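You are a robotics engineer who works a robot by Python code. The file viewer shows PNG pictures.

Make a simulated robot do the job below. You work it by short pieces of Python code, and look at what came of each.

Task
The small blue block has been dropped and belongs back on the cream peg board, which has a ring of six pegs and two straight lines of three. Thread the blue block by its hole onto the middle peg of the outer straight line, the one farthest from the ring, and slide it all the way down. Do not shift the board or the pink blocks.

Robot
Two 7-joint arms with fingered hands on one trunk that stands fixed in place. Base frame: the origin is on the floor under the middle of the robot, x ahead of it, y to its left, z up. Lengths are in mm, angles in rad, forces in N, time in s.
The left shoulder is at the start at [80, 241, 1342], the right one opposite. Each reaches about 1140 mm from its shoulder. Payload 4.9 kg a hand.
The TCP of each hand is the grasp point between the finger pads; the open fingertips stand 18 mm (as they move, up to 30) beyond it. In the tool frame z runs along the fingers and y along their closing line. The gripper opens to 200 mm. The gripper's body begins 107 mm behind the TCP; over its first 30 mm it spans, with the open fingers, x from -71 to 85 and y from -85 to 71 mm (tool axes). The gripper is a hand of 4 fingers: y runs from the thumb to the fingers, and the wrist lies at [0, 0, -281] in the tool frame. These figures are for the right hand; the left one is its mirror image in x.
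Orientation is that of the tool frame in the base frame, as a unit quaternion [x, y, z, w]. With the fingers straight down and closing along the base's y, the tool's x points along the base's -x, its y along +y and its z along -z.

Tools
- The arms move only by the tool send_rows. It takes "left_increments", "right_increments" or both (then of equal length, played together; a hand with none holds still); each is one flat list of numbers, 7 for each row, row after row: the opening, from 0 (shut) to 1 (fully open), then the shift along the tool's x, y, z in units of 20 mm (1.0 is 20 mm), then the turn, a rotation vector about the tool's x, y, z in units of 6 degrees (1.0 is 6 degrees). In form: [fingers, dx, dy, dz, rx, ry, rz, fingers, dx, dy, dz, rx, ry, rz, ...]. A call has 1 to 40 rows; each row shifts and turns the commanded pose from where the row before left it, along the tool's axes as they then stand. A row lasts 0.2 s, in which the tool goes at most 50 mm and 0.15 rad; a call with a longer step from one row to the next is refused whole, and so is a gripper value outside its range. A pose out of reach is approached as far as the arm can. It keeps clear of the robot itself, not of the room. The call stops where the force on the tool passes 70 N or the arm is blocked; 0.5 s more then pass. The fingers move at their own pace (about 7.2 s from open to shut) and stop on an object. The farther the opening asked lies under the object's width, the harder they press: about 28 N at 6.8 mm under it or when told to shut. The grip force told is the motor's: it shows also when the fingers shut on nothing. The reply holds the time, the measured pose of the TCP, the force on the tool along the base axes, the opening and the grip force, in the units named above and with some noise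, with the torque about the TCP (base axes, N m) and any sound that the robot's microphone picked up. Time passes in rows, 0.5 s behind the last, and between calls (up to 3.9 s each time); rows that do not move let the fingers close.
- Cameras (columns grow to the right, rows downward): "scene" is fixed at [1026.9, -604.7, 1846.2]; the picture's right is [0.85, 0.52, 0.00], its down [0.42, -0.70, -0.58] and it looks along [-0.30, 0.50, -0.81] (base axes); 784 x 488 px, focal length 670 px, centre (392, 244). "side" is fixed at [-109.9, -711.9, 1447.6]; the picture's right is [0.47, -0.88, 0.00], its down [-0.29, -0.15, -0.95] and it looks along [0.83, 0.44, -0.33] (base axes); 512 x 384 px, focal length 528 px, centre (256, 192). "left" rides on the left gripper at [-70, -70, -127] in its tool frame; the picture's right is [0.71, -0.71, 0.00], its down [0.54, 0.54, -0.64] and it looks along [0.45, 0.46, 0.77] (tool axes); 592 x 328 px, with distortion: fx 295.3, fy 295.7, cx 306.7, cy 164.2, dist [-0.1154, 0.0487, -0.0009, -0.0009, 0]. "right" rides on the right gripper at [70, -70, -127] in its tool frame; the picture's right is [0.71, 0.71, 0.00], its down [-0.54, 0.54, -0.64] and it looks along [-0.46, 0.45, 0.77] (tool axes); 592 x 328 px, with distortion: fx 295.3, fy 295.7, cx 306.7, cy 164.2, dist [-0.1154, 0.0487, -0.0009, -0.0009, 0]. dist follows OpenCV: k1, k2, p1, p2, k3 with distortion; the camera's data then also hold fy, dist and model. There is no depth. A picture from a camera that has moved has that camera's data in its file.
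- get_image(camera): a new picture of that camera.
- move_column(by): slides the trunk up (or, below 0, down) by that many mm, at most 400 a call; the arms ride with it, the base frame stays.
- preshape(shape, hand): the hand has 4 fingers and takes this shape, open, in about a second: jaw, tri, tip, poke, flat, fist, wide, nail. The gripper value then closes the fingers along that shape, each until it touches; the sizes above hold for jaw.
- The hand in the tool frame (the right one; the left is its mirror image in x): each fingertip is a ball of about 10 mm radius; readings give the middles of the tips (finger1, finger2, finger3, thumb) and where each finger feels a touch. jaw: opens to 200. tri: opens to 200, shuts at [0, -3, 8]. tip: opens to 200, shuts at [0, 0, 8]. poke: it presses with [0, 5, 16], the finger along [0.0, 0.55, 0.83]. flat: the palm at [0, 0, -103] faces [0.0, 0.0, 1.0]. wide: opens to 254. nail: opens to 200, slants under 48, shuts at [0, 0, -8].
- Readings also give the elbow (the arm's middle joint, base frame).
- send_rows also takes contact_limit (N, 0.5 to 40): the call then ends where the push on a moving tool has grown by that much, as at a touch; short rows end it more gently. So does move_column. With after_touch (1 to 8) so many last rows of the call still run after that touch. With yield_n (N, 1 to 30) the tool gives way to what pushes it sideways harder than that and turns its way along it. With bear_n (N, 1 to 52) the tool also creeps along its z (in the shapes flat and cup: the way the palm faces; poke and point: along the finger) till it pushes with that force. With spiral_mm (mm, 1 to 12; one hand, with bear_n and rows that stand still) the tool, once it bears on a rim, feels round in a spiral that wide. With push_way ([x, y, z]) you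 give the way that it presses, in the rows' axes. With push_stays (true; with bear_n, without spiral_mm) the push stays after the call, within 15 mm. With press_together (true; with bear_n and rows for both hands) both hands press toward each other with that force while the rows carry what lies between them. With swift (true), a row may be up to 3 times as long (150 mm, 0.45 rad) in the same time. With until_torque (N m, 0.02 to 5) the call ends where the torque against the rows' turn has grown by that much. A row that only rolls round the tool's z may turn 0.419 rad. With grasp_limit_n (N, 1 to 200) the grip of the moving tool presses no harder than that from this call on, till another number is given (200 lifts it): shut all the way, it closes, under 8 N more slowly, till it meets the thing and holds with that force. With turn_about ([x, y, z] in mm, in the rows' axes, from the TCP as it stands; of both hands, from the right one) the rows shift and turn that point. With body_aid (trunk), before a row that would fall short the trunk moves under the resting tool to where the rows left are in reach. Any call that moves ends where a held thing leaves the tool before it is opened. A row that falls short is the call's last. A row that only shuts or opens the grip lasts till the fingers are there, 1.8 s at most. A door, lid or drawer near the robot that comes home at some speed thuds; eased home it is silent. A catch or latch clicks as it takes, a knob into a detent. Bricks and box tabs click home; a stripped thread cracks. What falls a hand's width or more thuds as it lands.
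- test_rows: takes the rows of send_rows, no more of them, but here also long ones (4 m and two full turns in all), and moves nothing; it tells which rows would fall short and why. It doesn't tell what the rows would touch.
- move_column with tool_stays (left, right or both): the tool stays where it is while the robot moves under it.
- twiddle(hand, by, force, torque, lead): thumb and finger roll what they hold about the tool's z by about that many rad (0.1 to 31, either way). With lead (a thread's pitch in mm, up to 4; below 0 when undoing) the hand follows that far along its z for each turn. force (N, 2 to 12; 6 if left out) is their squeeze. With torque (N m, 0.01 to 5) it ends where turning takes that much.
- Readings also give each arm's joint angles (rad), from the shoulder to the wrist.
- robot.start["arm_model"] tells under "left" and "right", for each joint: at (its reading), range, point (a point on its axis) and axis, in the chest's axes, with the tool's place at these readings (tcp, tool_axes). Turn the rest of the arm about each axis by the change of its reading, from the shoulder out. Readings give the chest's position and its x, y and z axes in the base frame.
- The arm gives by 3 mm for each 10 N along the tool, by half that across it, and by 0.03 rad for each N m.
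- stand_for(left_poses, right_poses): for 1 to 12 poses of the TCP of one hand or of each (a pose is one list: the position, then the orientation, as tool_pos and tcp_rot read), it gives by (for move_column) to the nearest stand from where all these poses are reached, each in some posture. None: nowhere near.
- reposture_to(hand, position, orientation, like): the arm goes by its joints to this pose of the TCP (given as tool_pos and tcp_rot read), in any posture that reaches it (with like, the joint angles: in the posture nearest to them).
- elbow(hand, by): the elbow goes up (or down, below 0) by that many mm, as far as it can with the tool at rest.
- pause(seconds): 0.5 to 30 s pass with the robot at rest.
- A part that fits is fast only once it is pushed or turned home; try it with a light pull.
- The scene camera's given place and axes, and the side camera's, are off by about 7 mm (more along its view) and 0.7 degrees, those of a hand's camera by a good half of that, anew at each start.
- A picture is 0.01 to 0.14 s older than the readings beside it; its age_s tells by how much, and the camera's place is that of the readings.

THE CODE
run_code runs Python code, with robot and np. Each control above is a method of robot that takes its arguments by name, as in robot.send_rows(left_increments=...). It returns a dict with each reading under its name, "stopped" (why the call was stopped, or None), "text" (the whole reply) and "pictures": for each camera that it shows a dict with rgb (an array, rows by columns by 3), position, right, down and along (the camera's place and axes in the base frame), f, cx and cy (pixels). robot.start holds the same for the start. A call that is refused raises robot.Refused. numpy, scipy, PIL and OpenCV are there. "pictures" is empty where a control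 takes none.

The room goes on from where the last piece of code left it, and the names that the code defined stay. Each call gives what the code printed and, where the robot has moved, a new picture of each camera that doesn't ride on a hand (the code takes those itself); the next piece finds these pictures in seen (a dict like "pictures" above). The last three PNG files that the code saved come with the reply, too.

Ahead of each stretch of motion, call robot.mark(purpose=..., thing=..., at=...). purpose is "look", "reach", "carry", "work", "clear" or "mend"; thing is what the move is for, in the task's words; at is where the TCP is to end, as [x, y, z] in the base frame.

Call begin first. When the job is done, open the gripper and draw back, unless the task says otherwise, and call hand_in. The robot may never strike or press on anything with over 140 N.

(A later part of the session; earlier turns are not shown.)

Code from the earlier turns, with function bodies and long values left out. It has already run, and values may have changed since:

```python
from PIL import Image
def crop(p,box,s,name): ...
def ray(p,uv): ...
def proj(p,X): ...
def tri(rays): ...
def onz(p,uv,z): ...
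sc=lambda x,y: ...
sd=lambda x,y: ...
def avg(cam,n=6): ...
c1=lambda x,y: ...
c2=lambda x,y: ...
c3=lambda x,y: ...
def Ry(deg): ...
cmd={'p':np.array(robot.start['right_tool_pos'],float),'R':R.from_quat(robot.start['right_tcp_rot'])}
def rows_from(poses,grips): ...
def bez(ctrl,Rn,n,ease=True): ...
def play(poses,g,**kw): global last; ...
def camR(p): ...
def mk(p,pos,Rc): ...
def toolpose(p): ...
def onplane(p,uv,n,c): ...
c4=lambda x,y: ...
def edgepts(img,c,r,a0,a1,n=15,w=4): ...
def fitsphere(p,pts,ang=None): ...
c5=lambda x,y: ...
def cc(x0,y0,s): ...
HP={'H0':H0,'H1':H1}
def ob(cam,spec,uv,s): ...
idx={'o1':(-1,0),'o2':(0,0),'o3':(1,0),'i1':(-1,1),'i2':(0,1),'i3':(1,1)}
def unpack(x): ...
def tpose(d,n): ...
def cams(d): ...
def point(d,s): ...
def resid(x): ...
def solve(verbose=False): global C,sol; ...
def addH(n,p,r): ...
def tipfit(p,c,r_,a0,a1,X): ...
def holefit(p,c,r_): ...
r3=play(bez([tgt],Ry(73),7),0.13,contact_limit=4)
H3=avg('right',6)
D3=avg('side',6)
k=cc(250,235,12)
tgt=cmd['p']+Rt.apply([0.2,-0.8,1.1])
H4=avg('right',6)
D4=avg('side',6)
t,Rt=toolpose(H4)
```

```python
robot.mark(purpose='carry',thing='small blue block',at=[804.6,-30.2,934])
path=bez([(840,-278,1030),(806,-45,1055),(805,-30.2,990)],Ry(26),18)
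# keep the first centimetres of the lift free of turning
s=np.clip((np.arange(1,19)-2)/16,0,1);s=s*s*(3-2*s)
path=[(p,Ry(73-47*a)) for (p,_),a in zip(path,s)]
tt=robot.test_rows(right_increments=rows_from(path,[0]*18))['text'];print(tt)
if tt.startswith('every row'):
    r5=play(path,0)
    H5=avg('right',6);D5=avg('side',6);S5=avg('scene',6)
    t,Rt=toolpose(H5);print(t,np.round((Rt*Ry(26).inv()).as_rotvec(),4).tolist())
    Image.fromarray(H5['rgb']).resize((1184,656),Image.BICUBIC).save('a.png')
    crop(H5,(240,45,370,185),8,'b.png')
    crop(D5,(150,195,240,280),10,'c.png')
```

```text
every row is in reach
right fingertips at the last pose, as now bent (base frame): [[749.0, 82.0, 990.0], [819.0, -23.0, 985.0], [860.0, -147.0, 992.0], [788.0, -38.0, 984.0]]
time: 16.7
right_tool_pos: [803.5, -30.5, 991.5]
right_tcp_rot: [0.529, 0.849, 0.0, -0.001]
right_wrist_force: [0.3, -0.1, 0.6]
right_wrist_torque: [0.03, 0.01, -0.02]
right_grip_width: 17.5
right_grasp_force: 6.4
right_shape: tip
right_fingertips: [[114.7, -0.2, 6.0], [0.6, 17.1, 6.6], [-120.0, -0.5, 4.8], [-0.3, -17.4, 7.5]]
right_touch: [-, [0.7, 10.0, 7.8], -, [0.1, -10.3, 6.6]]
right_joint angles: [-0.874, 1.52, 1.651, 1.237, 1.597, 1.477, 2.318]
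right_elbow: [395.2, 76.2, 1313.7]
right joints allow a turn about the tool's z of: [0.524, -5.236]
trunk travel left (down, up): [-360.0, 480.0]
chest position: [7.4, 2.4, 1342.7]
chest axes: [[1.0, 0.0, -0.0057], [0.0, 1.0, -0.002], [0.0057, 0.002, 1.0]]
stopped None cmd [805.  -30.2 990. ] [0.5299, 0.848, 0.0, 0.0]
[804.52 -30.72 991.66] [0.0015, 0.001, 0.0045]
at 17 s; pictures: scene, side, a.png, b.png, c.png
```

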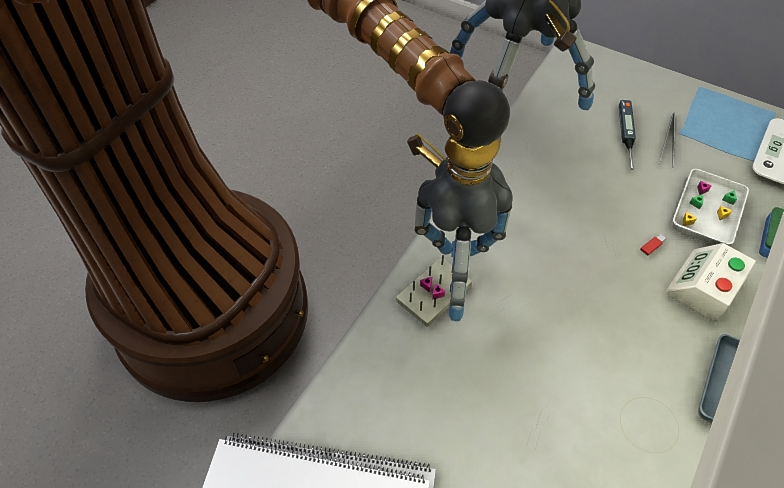

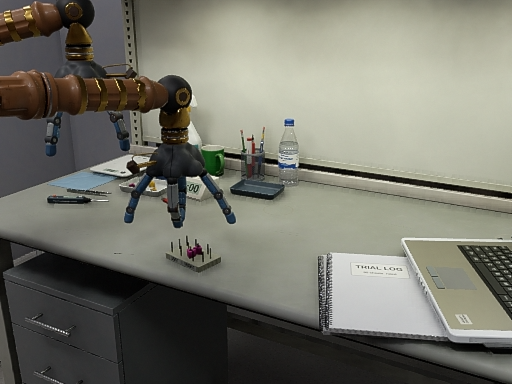

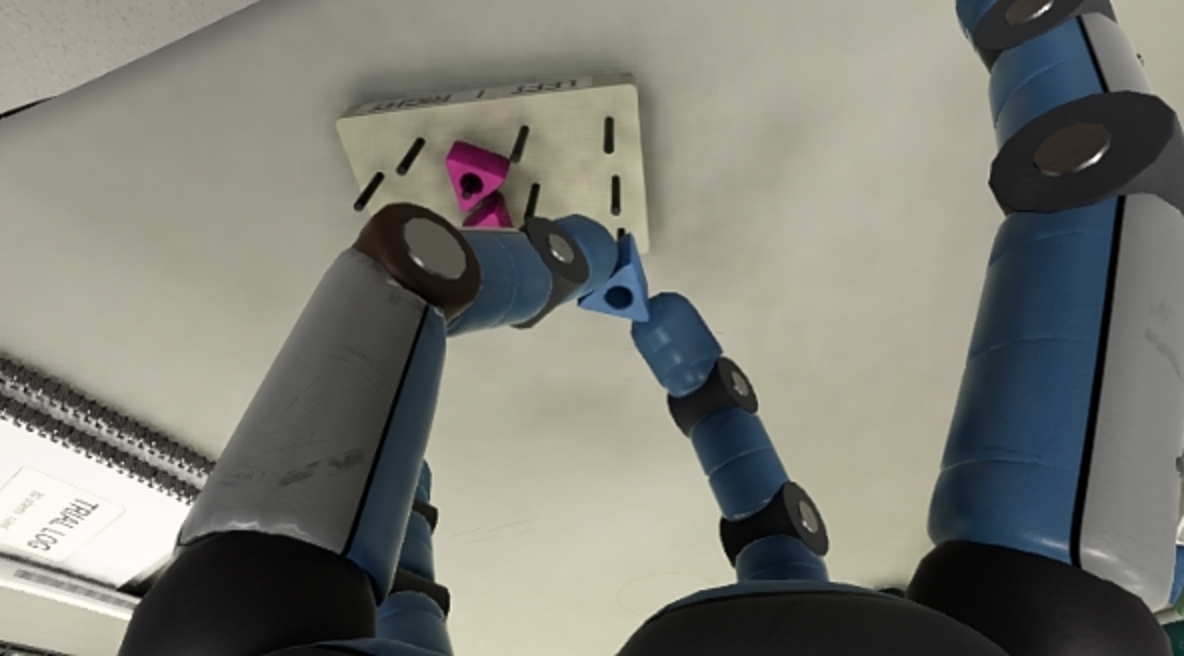

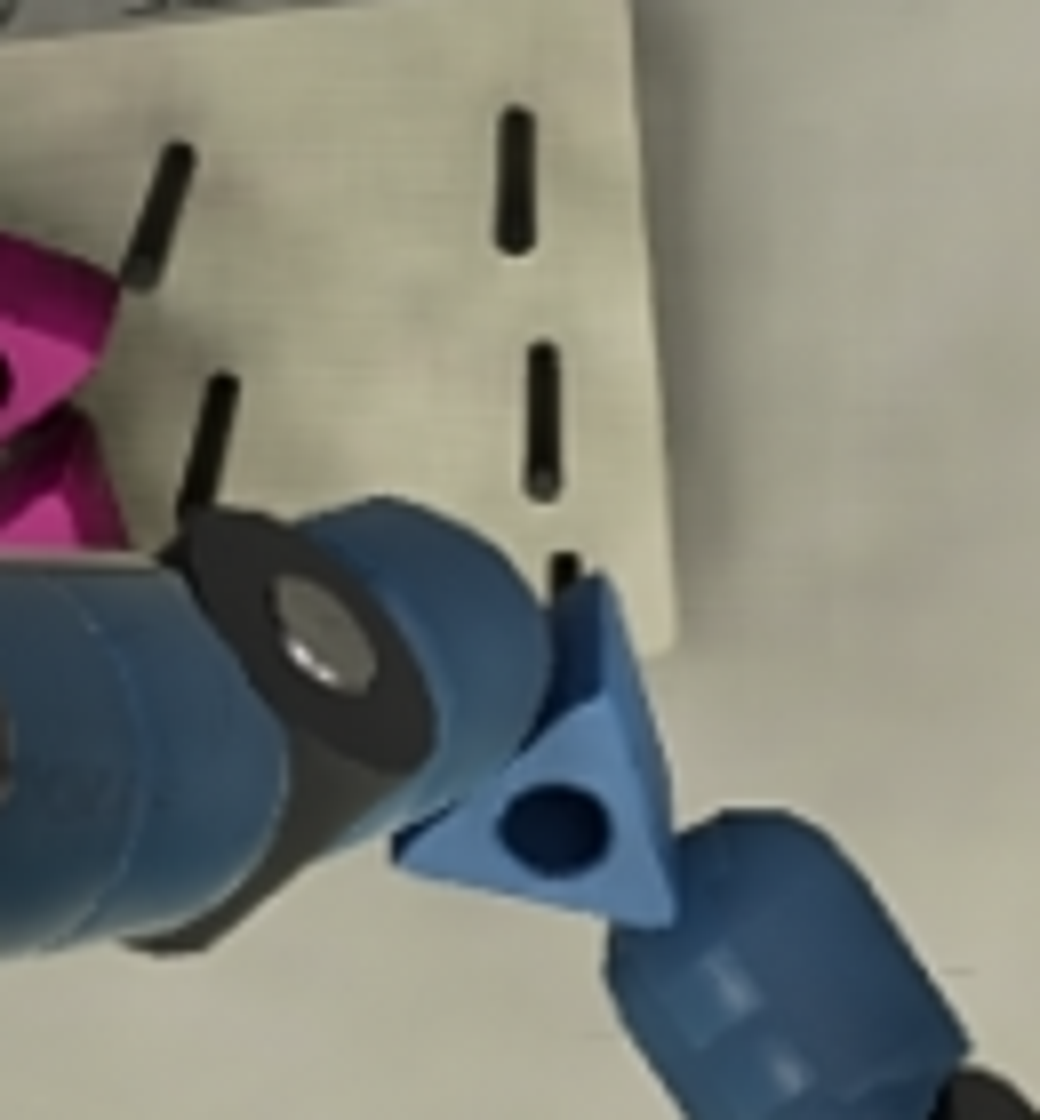

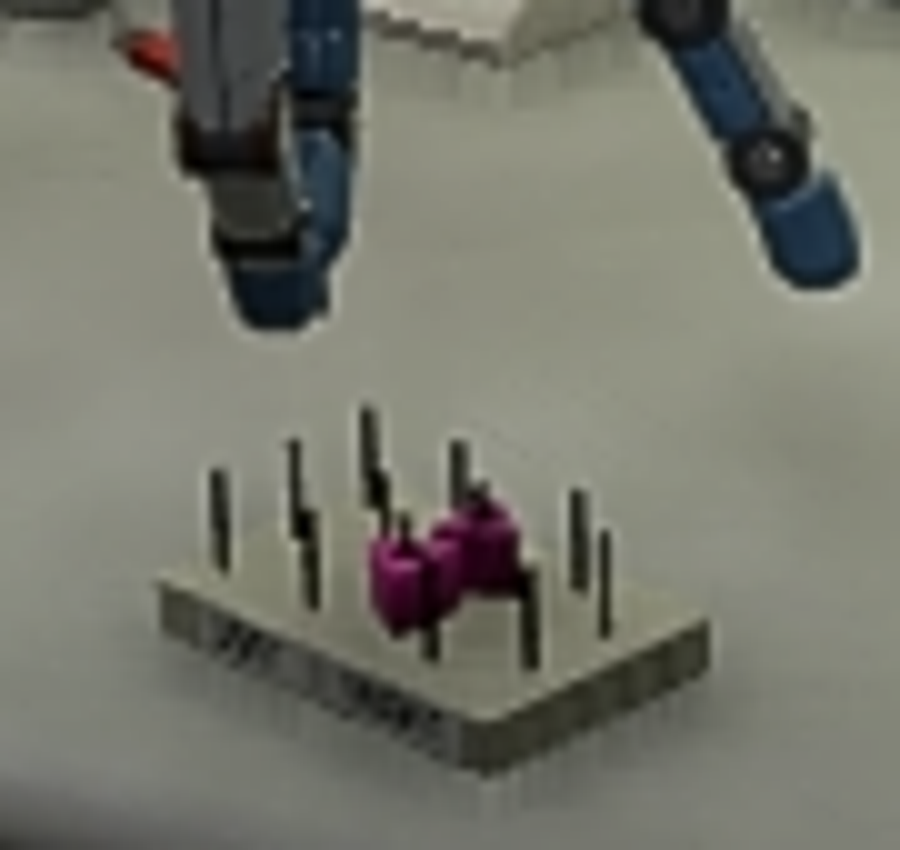

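```python
addH('H5',H5,r5)
k=cc(240,45,8)
for n_,e,uv in[('o1',0,(517,121)),('o1',1,(515,237)),('o2',0,(543,356)),('o2',1,(543,484)),('o3',0,(566,564)),('i1',0,(180,157)),('i1',1,(141,274)),('i2',0,(224,387))]: ob('H5',('peg',n_,e),k(*uv),.3)
k=cc(150,195,10)
ob('D',('tool','H5',[0,-17.3,7.2]),k(273,284),.6)
solve()
h4=holefit(H4,cc(255,85,9)(488,572),6.4);h5=holefit(H5,cc(240,45,8)(555,829),6.4)
ztop=919.9-sol['blk'][2]
hole_t=onplane(C['T'],h5,[0,0,1],ztop);print('hole in tool',hole_t)
k=cc(240,45,8)
for uv,z in[((677,930),ztop),((604,695),ztop),((393,868),ztop),((602,568),ztop+16)]: print(onplane(C['T'],k(*uv),[0,0,1],z))
t,Rt=tpose(sol,'H5');print(t,(Rt*Ry(26).inv()).as_rotvec()*1000)
for n_ in idx: print(n_,Rt.inv().apply(point(sol,('peg',n_,1))-t),Rt.inv().apply(point(sol,('peg',n_,0))-t))
print('joint',onplane(C['T'],k(323,635),[1,0,0],11),onplane(C['T'],(740/2-.5,380/2-.5),[1,0,0],11))
```

```text
S [-0.2  -7.07  3.86  4.66 -3.72 -6.01] +- [3.72 3.35 3.43 3.99 3.78 2.33]
D [ 7.19 -0.38 -3.51 -2.93  4.   -1.06] +- [2.68 1.29 2.03 2.35 2.15 1.8 ]
M [-0.17 -3.64 -2.18  1.85 -1.19 -0.55] +- [0.66 0.67 0.78 3.16 3.1  3.1 ]
blk [ 838.5  -281.27  916.3    72.55   12.18   16.06] +- [0.52 0.42 0.77 0.53 0.14 0.48]
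brd [800.97 -32.18 913.66 -12.91  22.83  30.65  25.71] +- [0.53 0.43 0.8  0.27 0.15 0.21 0.41]
H0 [ 0.36 -0.14  0.07  0.22 -0.65 -0.33] +- [0.46 0.43 0.42 1.41 1.42 1.4 ]
H1 [ 0.39 -0.43  0.6  -0.13  1.31 -0.29] +- [0.33 0.34 0.41 1.39 1.42 1.38]
H2 [ 0.33 -0.67  1.08 -1.68 -0.02 -0.8 ] +- [0.31 0.29 0.43 1.54 1.4  1.45]
H3 [-0.58  0.36 -0.11 -1.02  0.96 -0.15] +- [0.34 0.3  0.39 1.48 1.47 1.41]
H5 [-0.53  0.13 -0.06 -0.11  0.43 -0.96] +- [0.42 0.39 0.41 1.39 1.4  1.46]
cB [ 812.4  -136.62  912.09] +- [0.88 0.98 1.35]
D ('tool', 'H2', [-143.5, 0, -12]) [-0.22  1.24]
hole ((308.81072998046875, 148.1421356201172), (11.739761352539062, 14.2026948928833), 96.35240936279297)
hole ((309.0491027832031, 148.35250854492188), (11.85918140411377, 14.113649368286133), 98.78777313232422)
hole in tool [ 0.09 -2.36  3.6 ]
[-0.02 10.21  3.6 ]
[10.36 -8.2   3.6 ]
[-10.46  -8.22   3.6 ]
[10.73 -8.33 19.6 ]
[804.   -30.59 991.6 ] [1.38 1.39 3.56]
o1 [ 14.21 -21.1   52.28] [ 14.17 -21.09  77.98]
o2 [-0.19 -3.39 52.24] [-0.24 -3.37 77.94]
o3 [-14.59  14.32  52.2 ] [-14.64  14.34  77.91]
i1 [ -9.57 -40.44  52.24] [ -9.62 -40.42  77.95]
i2 [-23.97 -22.73  52.21] [-24.02 -22.71  77.91]
i3 [-38.37  -5.01  52.17] [-38.42  -5.    77.87]
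joint [ 11.   -32.1  -16.47] [11.   35.77 -9.7 ]
at 17 s; pictures: none, as the robot has not moved
```

```python
off=t-cmd['p'];peg=point(sol,('peg','o2',1))
tgt=peg-Ry(24.3).apply([0,-3.1,19.6+5])-off;print(tgt)
robot.mark(purpose='carry',thing='small blue block',at=(tgt+off).tolist())
r6=play(bez([tgt],Ry(24.3),5),0)
H6=avg('right',6);D6=avg('side',6)
t,Rt=toolpose(H6);print(t,np.round((Rt*Ry(24.3).inv()).as_rotvec(),4).tolist())
crop(H6,(240,45,370,185),8,'b.png')
crop(D6,(150,195,240,280),10,'c.png')
```

```text
[804.79 -30.52 962.36]
time: 18.1
right_tool_pos: [804.3, -33.0, 963.5]
right_tcp_rot: [0.542, 0.84, -0.002, 0.002]
right_wrist_force: [-0.5, 0.6, 0.3]
right_wrist_torque: [0.01, 0.0, -0.03]
right_grip_width: 16.6
right_grasp_force: 5.8
right_shape: tip
right_fingertips: [[114.7, -0.2, 6.0], [-0.1, 18.3, 8.6], [-117.2, 0.2, 5.7], [0.1, -16.8, 6.7]]
right_touch: [-, [0.8, 10.7, 7.7], -, [0.4, -9.8, 8.2]]
right_joint angles: [-0.871, 1.487, 1.67, 1.227, 1.616, 1.442, 2.354]
right_elbow: [398.6, 73.4, 1303.9]
right joints allow a turn about the tool's z of: [0.524, -5.411]
trunk travel left (down, up): [-360.0, 480.0]
chest position: [7.4, 2.4, 1342.7]
chest axes: [[1.0, 0.0, -0.0058], [0.0, 1.0, -0.002], [0.0058, 0.002, 1.0]]
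stopped None cmd [804.79 -30.52 962.36] [0.5424, 0.8401, 0.0, 0.0]
[803.86 -32.85 963.24] [-0.0067, -0.0022, 0.0021]
at 18 s; pictures: scene, side, b.png, c.png
```

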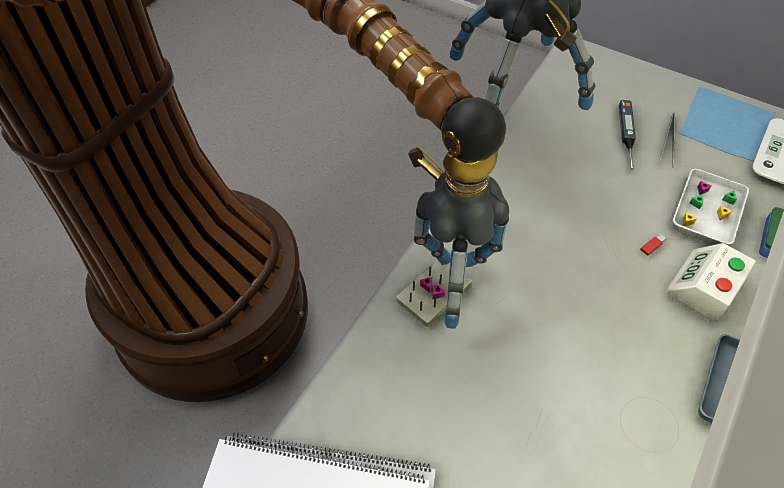

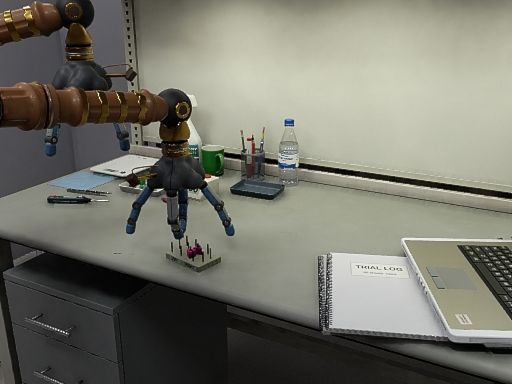

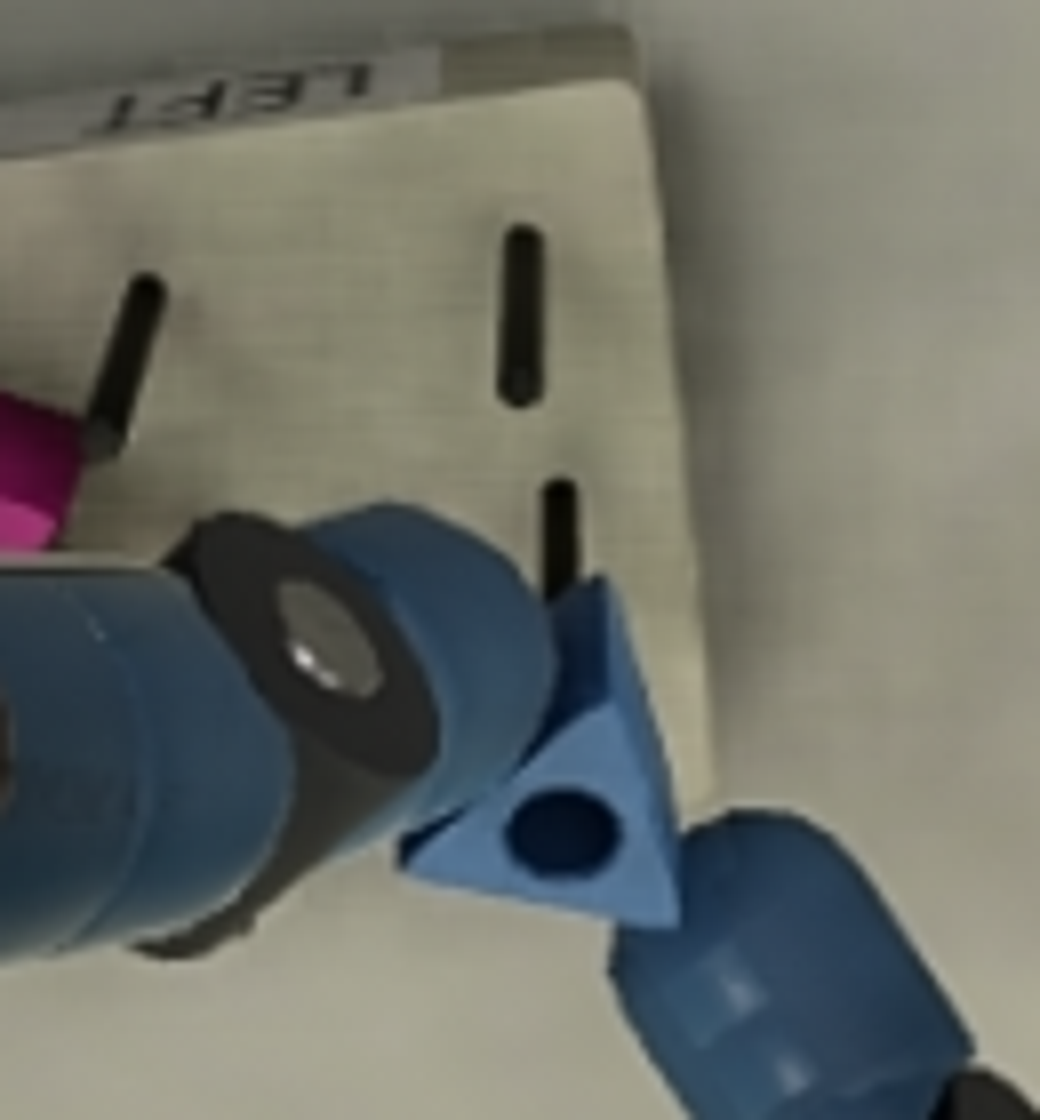

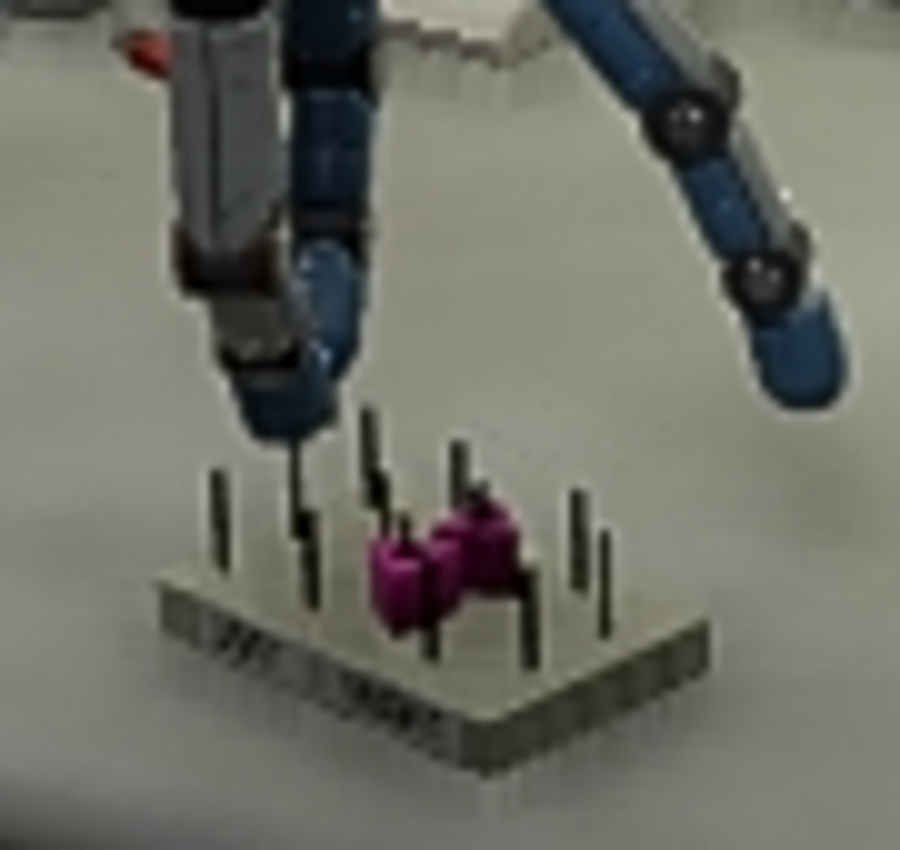

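```python
addH('H6',H6,r6)
k=cc(240,45,8)
for n_,e,uv in[('o1',0,(524,241)),('o1',1,(520,388)),('o2',0,(560,492)),('i1',0,(149,289)),('i1',1,(102,441))]: ob('H6',('peg',n_,e),k(*uv),.3)
solve()
def report(n,yaw,c):
    global t,Rt,hole_t
    hole_t=onplane(C['T'],holefit(HP[n],c,6.4),[0,0,1],ztop);print('hole in tool',hole_t)
    t,Rt=tpose(sol,n);print(t,(Rt*Ry(yaw).inv()).as_rotvec()*1000)
    for n_ in ['o1','o2','o3','i1']: print(n_,Rt.inv().apply(point(sol,('peg',n_,1))-t),Rt.inv().apply(point(sol,('peg',n_,0))-t))
report('H6',24.3,k(563,834))
```

```text
S [ 0.42 -6.7   3.64  4.37 -3.05 -5.61] +- [3.63 3.3  3.41 3.95 3.7  2.27]
D [ 7.61 -0.29 -3.75 -2.69  4.07 -1.13] +- [2.66 1.28 2.02 2.25 2.12 1.78]
M [-0.12 -3.75 -2.2   1.39 -1.18 -0.55] +- [0.65 0.65 0.76 2.96 2.99 3.08]
blk [ 838.41 -281.34  916.39   72.54   12.18   16.05] +- [0.51 0.42 0.76 0.53 0.14 0.48]
brd [800.82 -32.53 913.91 -12.89  22.8   30.54  25.69] +- [0.47 0.37 0.72 0.24 0.14 0.19 0.34]
H0 [ 0.36 -0.13  0.07  0.22 -0.64 -0.34] +- [0.46 0.43 0.42 1.41 1.41 1.4 ]
H1 [ 0.38 -0.49  0.6  -0.16  1.32 -0.27] +- [0.33 0.33 0.41 1.39 1.42 1.38]
H2 [ 0.33 -0.7   1.08 -1.68 -0.01 -0.79] +- [0.31 0.29 0.43 1.54 1.4  1.45]
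H3 [-0.57  0.34 -0.11 -1.02  0.96 -0.15] +- [0.34 0.3  0.39 1.48 1.47 1.41]
H5 [-0.52 -0.24 -0.07 -0.35  0.47 -0.89] +- [0.33 0.32 0.38 1.37 1.38 1.44]
H6 [ 0.24  0.39  0.16  0.9   0.37 -0.82] +- [0.33 0.33 0.39 1.41 1.4  1.42]
cB [ 812.28 -136.81  912.26] +- [0.86 0.97 1.34]
D ('tool', 'H2', [-143.5, 0, -12]) [-0.22  1.23]
hole ((309.9252624511719, 148.81707763671875), (11.450386047363281, 14.61434268951416), 89.46475219726562)
hole in tool [ 0.23 -1.81  3.6 ]
[804.1  -32.46 963.41] [-5.84 -1.83  1.32]
o1 [ 15.24 -21.14  23.74] [ 15.39 -21.12  49.42]
o2 [ 1.43 -3.   23.81] [ 1.59 -2.98 49.5 ]
o3 [-12.37  15.15  23.88] [-12.22  15.17  49.57]
i1 [ -9.07 -39.64  23.9 ] [ -8.91 -39.62  49.59]
at 18 s; pictures: none, as the robot has not moved
```

```python
base=cmd['p']+Ry(24.3).apply([1.0,-0.4,0])
robot.mark(purpose='work',thing='small blue block onto the middle peg of the outer line',at=[803.3,-31.7,934])
r7=play([(base-[0,0,z],Ry(24.3)) for z in (1,2.5,4,6,8.5,11)],0,contact_limit=2.5)
H7=avg('right',6);D7=avg('side',6)
t,Rt=toolpose(H7);print(t,np.round((Rt*Ry(24.3).inv()).as_rotvec(),4).tolist())
crop(H7,(240,45,370,185),8,'b.png')
crop(D7,(150,195,240,280),10,'c.png')
```

```text
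time: 19.6
right_tool_pos: [803.6, -28.8, 953.8]
right_tcp_rot: [0.542, 0.84, -0.002, 0.002]
right_wrist_force: [-0.3, -0.3, -0.1]
right_wrist_torque: [0.04, -0.03, 0.02]
right_grip_width: 16.6
right_grasp_force: 5.9
right_shape: tip
right_fingertips: [[114.7, -0.2, 6.0], [-0.1, 18.3, 8.6], [-115.8, 0.0, 6.0], [0.1, -16.8, 6.7]]
right_touch: [-, [0.7, 10.4, 7.7], -, [-0.4, -9.4, 7.5]]
right_joint angles: [-0.873, 1.464, 1.662, 1.218, 1.641, 1.442, 2.361]
right_elbow: [400.6, 72.1, 1290.7]
right joints allow a turn about the tool's z of: [0.524, -5.411]
trunk travel left (down, up): [-360.0, 480.0]
chest position: [7.3, 3.2, 1342.2]
chest axes: [[1.0, 0.0, -0.0057], [0.0, 1.0, -0.002], [0.0057, 0.002, 1.0]]
stopped None cmd [804.02 -29.77 951.36] [0.5424, 0.8401, 0.0, 0.0]
[804.75 -30.63 952.74] [-0.0039, -0.0022, 0.0017]
at 20 s; pictures: scene, side, b.png, c.png
```

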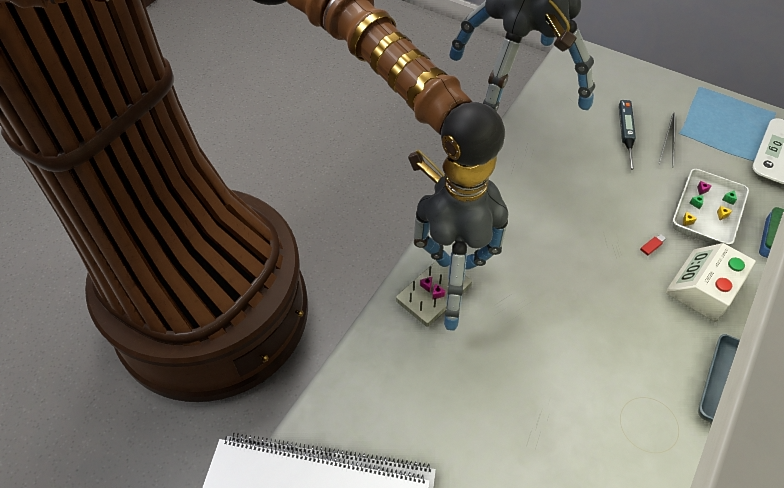

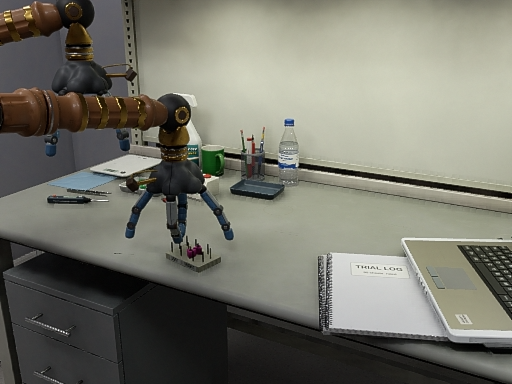

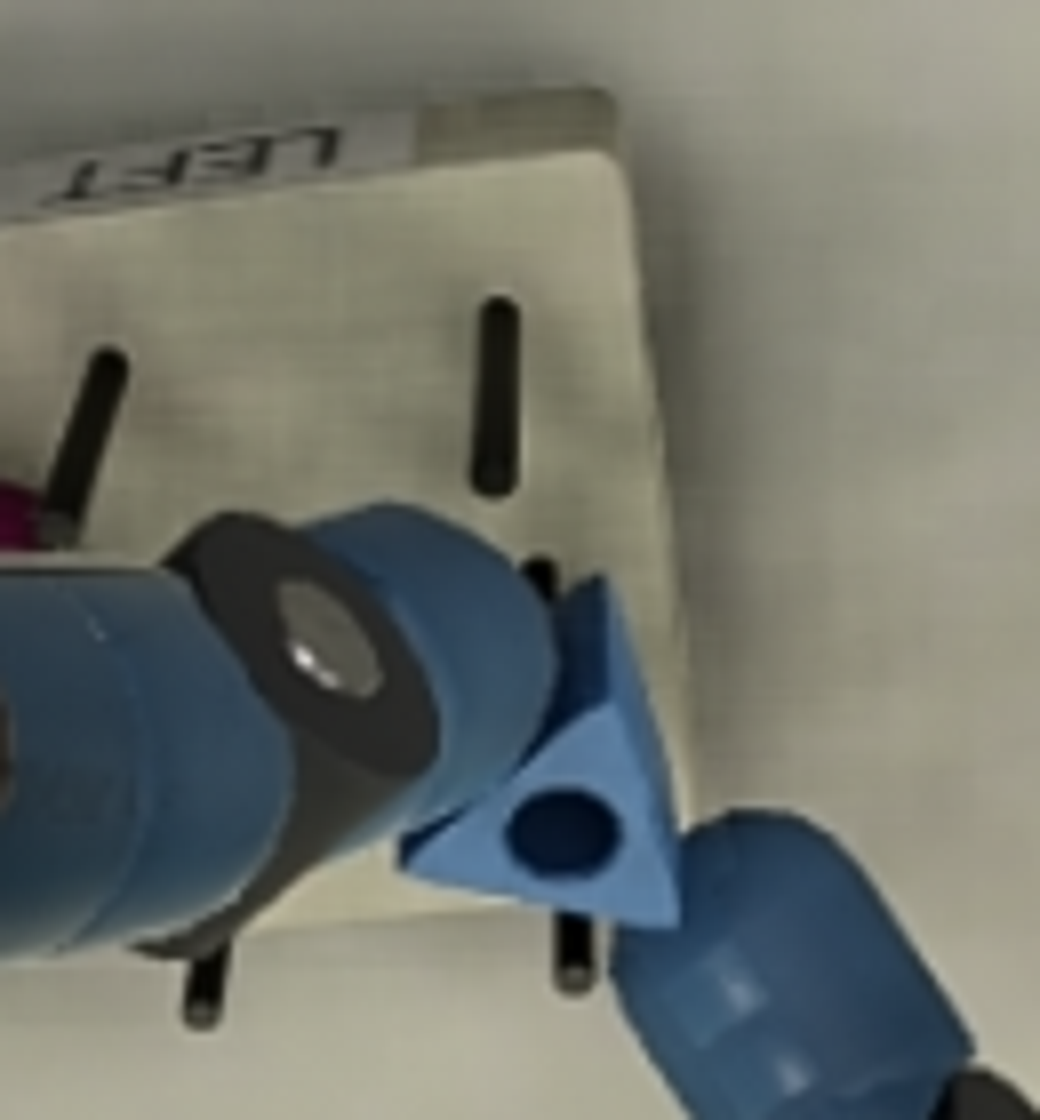

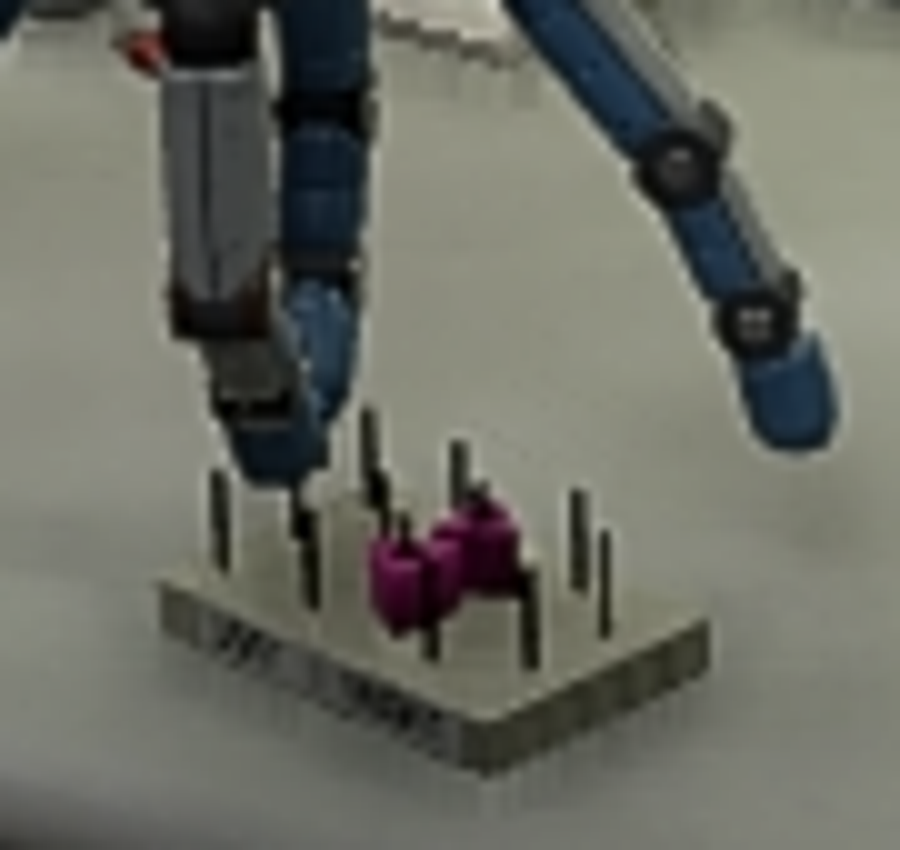

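```python
addH('H7',H7,r7)
k=cc(240,45,8)
for n_,e,uv in[('o1',0,(500,313)),('o1',1,(494,478)),('o2',0,(539,572)),('i1',0,(110,363)),('i1',1,(56,530)),('o3',1,(574,979)),('i3',1,(202,1014))]: ob('H7',('peg',n_,e),k(*uv),.3)
solve()
report('H7',24.3,k(563,834))
```

```text
S [-0.49 -7.09  3.61  4.68 -3.92 -6.2 ] +- [3.62 3.3  3.41 3.95 3.68 2.25]
D [ 7.8  -0.23 -3.83 -2.71  4.1  -1.13] +- [2.65 1.28 2.02 2.2  2.11 1.77]
M [ 0.13 -4.   -1.98 -0.02 -2.81 -0.66] +- [0.63 0.62 0.74 2.75 2.83 3.05]
blk [ 838.5  -281.32  916.27   72.56   12.19   16.02] +- [0.51 0.41 0.76 0.53 0.14 0.47]
brd [801.07 -32.44 913.9  -12.97  22.72  30.56  25.44] +- [0.45 0.34 0.69 0.21 0.13 0.17 0.28]
H0 [ 0.36 -0.13  0.07  0.21 -0.63 -0.34] +- [0.46 0.43 0.42 1.41 1.41 1.4 ]
H1 [ 0.34 -0.52  0.56 -0.17  1.4  -0.29] +- [0.33 0.33 0.41 1.38 1.42 1.38]
H2 [ 0.36 -0.7   1.09 -1.68 -0.02 -0.78] +- [0.31 0.29 0.43 1.54 1.4  1.45]
H3 [-0.52  0.35 -0.09 -1.02  0.96 -0.14] +- [0.33 0.3  0.38 1.48 1.47 1.41]
H5 [-0.32 -0.11 -0.14 -0.3   0.43 -1.03] +- [0.31 0.29 0.37 1.37 1.38 1.41]
H6 [ 0.49  0.52  0.18  0.9   0.23 -0.92] +- [0.3  0.3  0.38 1.41 1.4  1.41]
H7 [-1.2   0.49  0.61 -1.05  0.4  -0.28] +- [0.31 0.31 0.39 1.42 1.4  1.37]
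cB [ 812.45 -136.75  912.13] +- [0.86 0.97 1.33]
D ('tool', 'H2', [-143.5, 0, -12]) [-0.22  1.21]
hole ((309.9885559082031, 148.795166015625), (11.453659057617188, 14.598611831665039), 89.33642578125)
hole in tool [ 0.31 -1.85  3.6 ]
[803.55 -30.14 953.35] [-4.91 -1.84  1.4 ]
o1 [ 12.78 -21.27  13.96] [ 12.91 -21.26  39.39]
o2 [-1.   -3.21 14.02] [-0.87 -3.2  39.46]
o3 [-14.79  14.85  14.09] [-14.66  14.86  39.52]
i1 [-11.51 -39.81  14.09] [-11.38 -39.8   39.53]
at 20 s; pictures: none, as the robot has not moved
```

```python
p0=cmd['p'].copy();corr=Ry(24.3).apply([-0.6,-0.2,0])
r8=play([(p0+corr*min(1,z/6)-[0,0,z],Ry(24.3)) for z in (2.5,6,9.5,12.5,15,17,18.2,19.2,20)],0,contact_limit=2.5)
H8=avg('right',6);D8=avg('side',6)
t,Rt=toolpose(H8);print(t,np.round((Rt*Ry(24.3).inv()).as_rotvec(),4).tolist())
crop(H8,(240,65,370,205),8,'b.png')
crop(D8,(150,195,240,280),10,'c.png')
```

```text
time: 22.2
right_tool_pos: [801.6, -29.6, 934.0]
right_tcp_rot: [0.542, 0.84, -0.002, 0.002]
right_wrist_force: [0.3, -0.9, -0.6]
right_wrist_torque: [-0.01, 0.03, 0.01]
right_grip_width: 17.4
right_grasp_force: 6.4
right_shape: tip
right_fingertips: [[114.7, -0.2, 6.0], [0.9, 16.4, 7.8], [-114.1, -0.2, 5.8], [0.1, -16.8, 6.7]]
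right_touch: [-, [0.9, 9.8, 7.8], -, [0.6, -9.7, 8.2]]
right_joint angles: [-0.869, 1.443, 1.677, 1.21, 1.655, 1.419, 2.363]
right_elbow: [397.5, 72.5, 1283.4]
right joints allow a turn about the tool's z of: [0.524, -5.411]
trunk travel left (down, up): [-361.0, 479.0]
chest position: [7.3, 3.2, 1342.2]
chest axes: [[1.0, 0.0, -0.0056], [0.0, 1.0, -0.0019], [0.0056, 0.0019, 1.0]]
stopped in row 9 (right hand): the force on the tool changed by as much as was asked; the commanded pose now lies on the row's line, as far along as the tool got
stopped stopped in row 9 (right hand): the force on the tool changed by as much as was asked; the commanded pose now lies on the row's line, as far along as the tool got cmd [804.08 -30.4  931.36] [0.5424, 0.8401, 0.0, 0.0]
[803.2  -31.29 932.69] [-0.0052, -0.0022, 0.0006]
at 22 s; pictures: scene, side, b.png, c.png
```

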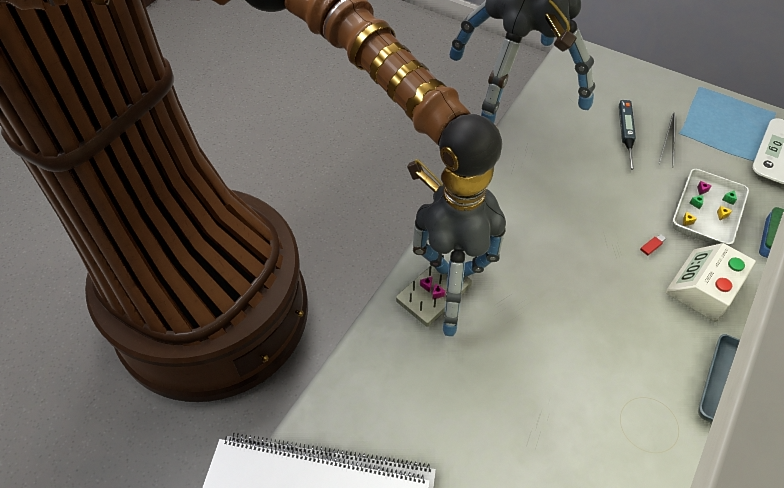

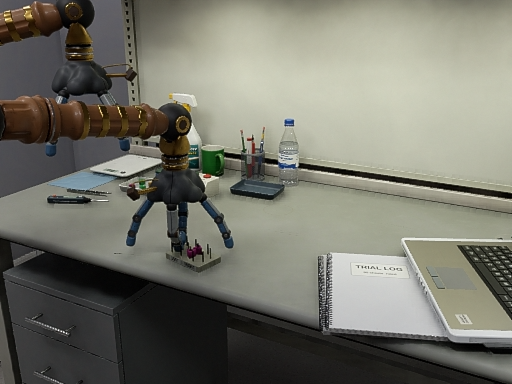

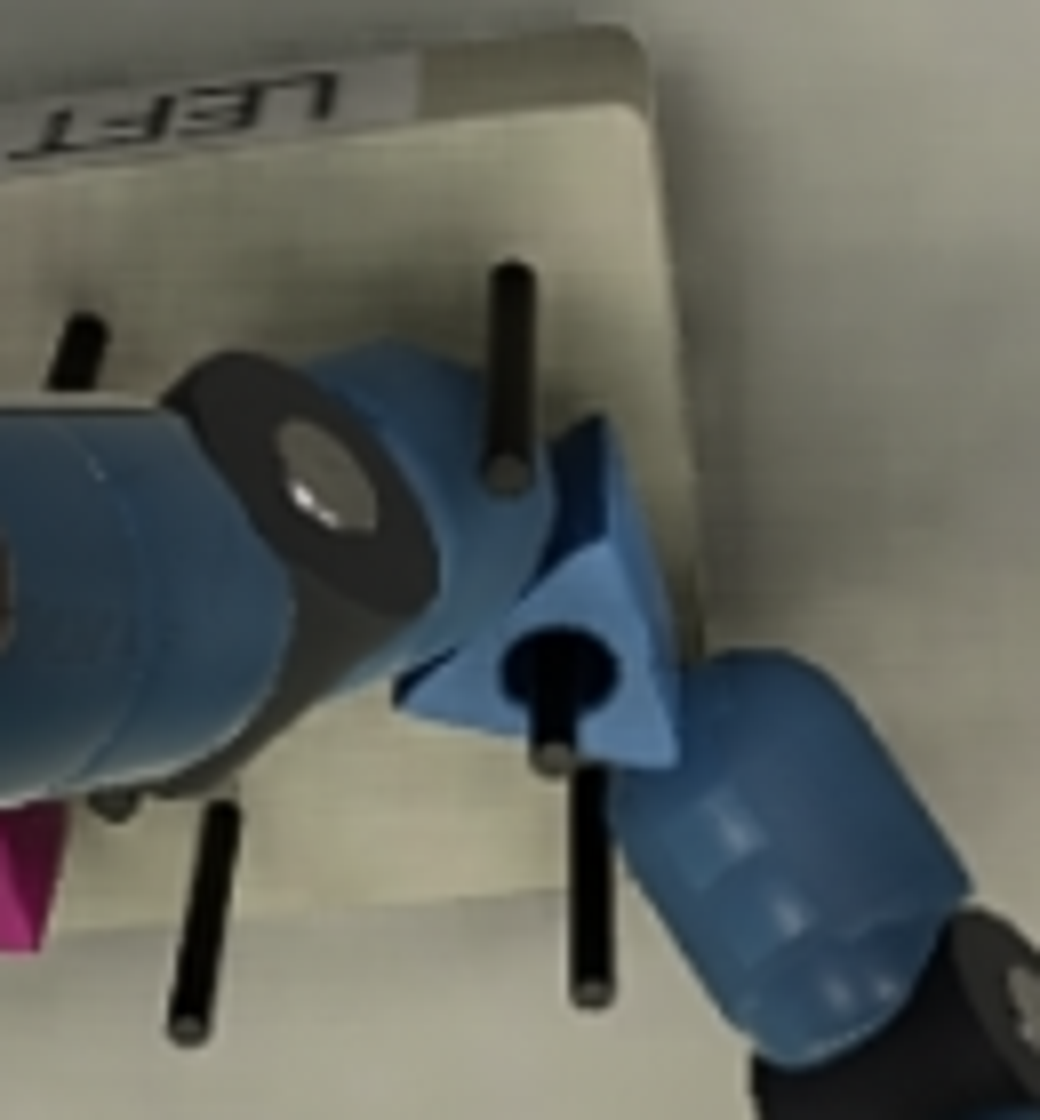

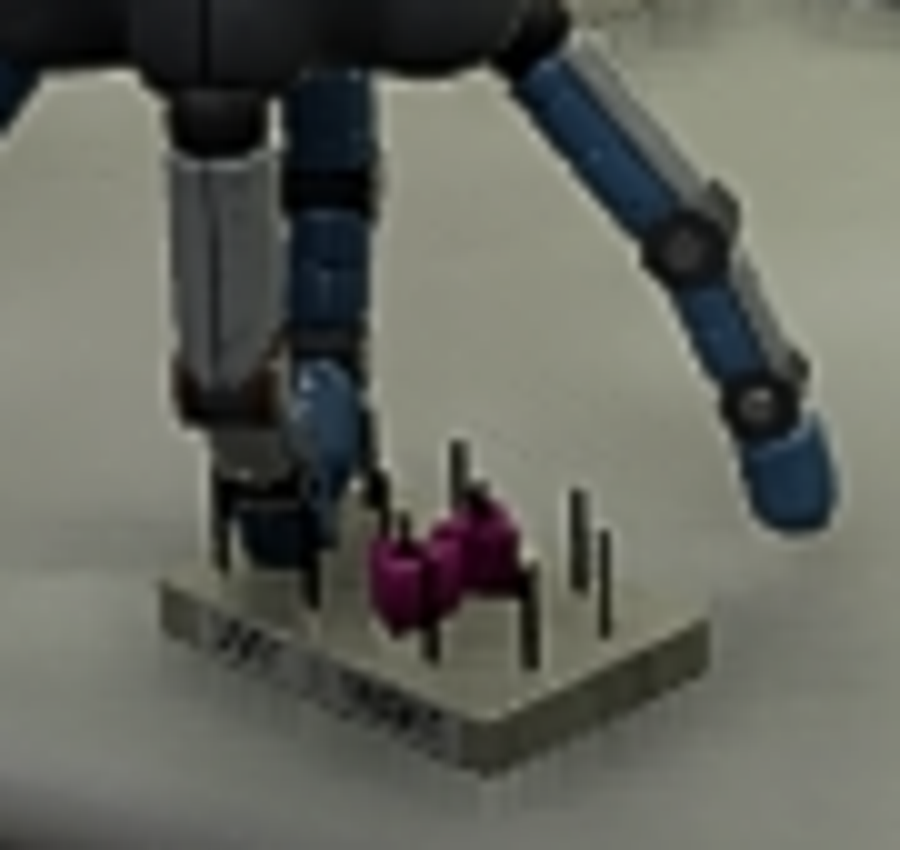

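```python
robot.mark(purpose='clear',thing='small blue block',at=[770,-150,1090])
r9=play([(cmd['p'].copy(),Ry(24.3))]*2,0.11)
H9=avg('right',6);D9=avg('side',6)
crop(H9,(240,65,370,205),8,'b.png')
crop(D9,(150,195,240,280),10,'c.png')
```

```text
time: 23.1
right_tool_pos: [801.6, -29.5, 934.1]
right_tcp_rot: [0.542, 0.84, -0.002, 0.002]
right_wrist_force: [-0.8, 0.0, 1.0]
right_mean force: [-0.08, -0.16, 0.59]
right_wrist_torque: [0.0, 0.02, -0.02]
right_grip_width: 21.1
right_grasp_force: 0.0
right_shape: tip
right_fingertips: [[114.7, -0.2, 6.0], [0.4, 18.7, 7.7], [-114.1, -0.2, 5.8], [0.2, -18.6, 8.7]]
right_touch: [-, -, -, [5.7, -20.5, 18.8]]
right_joint angles: [-0.869, 1.443, 1.677, 1.21, 1.655, 1.419, 2.363]
right_elbow: [397.5, 72.5, 1283.4]
right joints allow a turn about the tool's z of: [0.524, -5.411]
trunk travel left (down, up): [-361.0, 479.0]
chest position: [7.3, 3.2, 1342.2]
chest axes: [[1.0, 0.0, -0.0056], [0.0, 1.0, -0.002], [0.0056, 0.002, 1.0]]
stopped None cmd [804.08 -30.4  931.36] [0.5424, 0.8401, 0.0, 0.0]
at 23 s; pictures: scene, side, b.png, c.png
```

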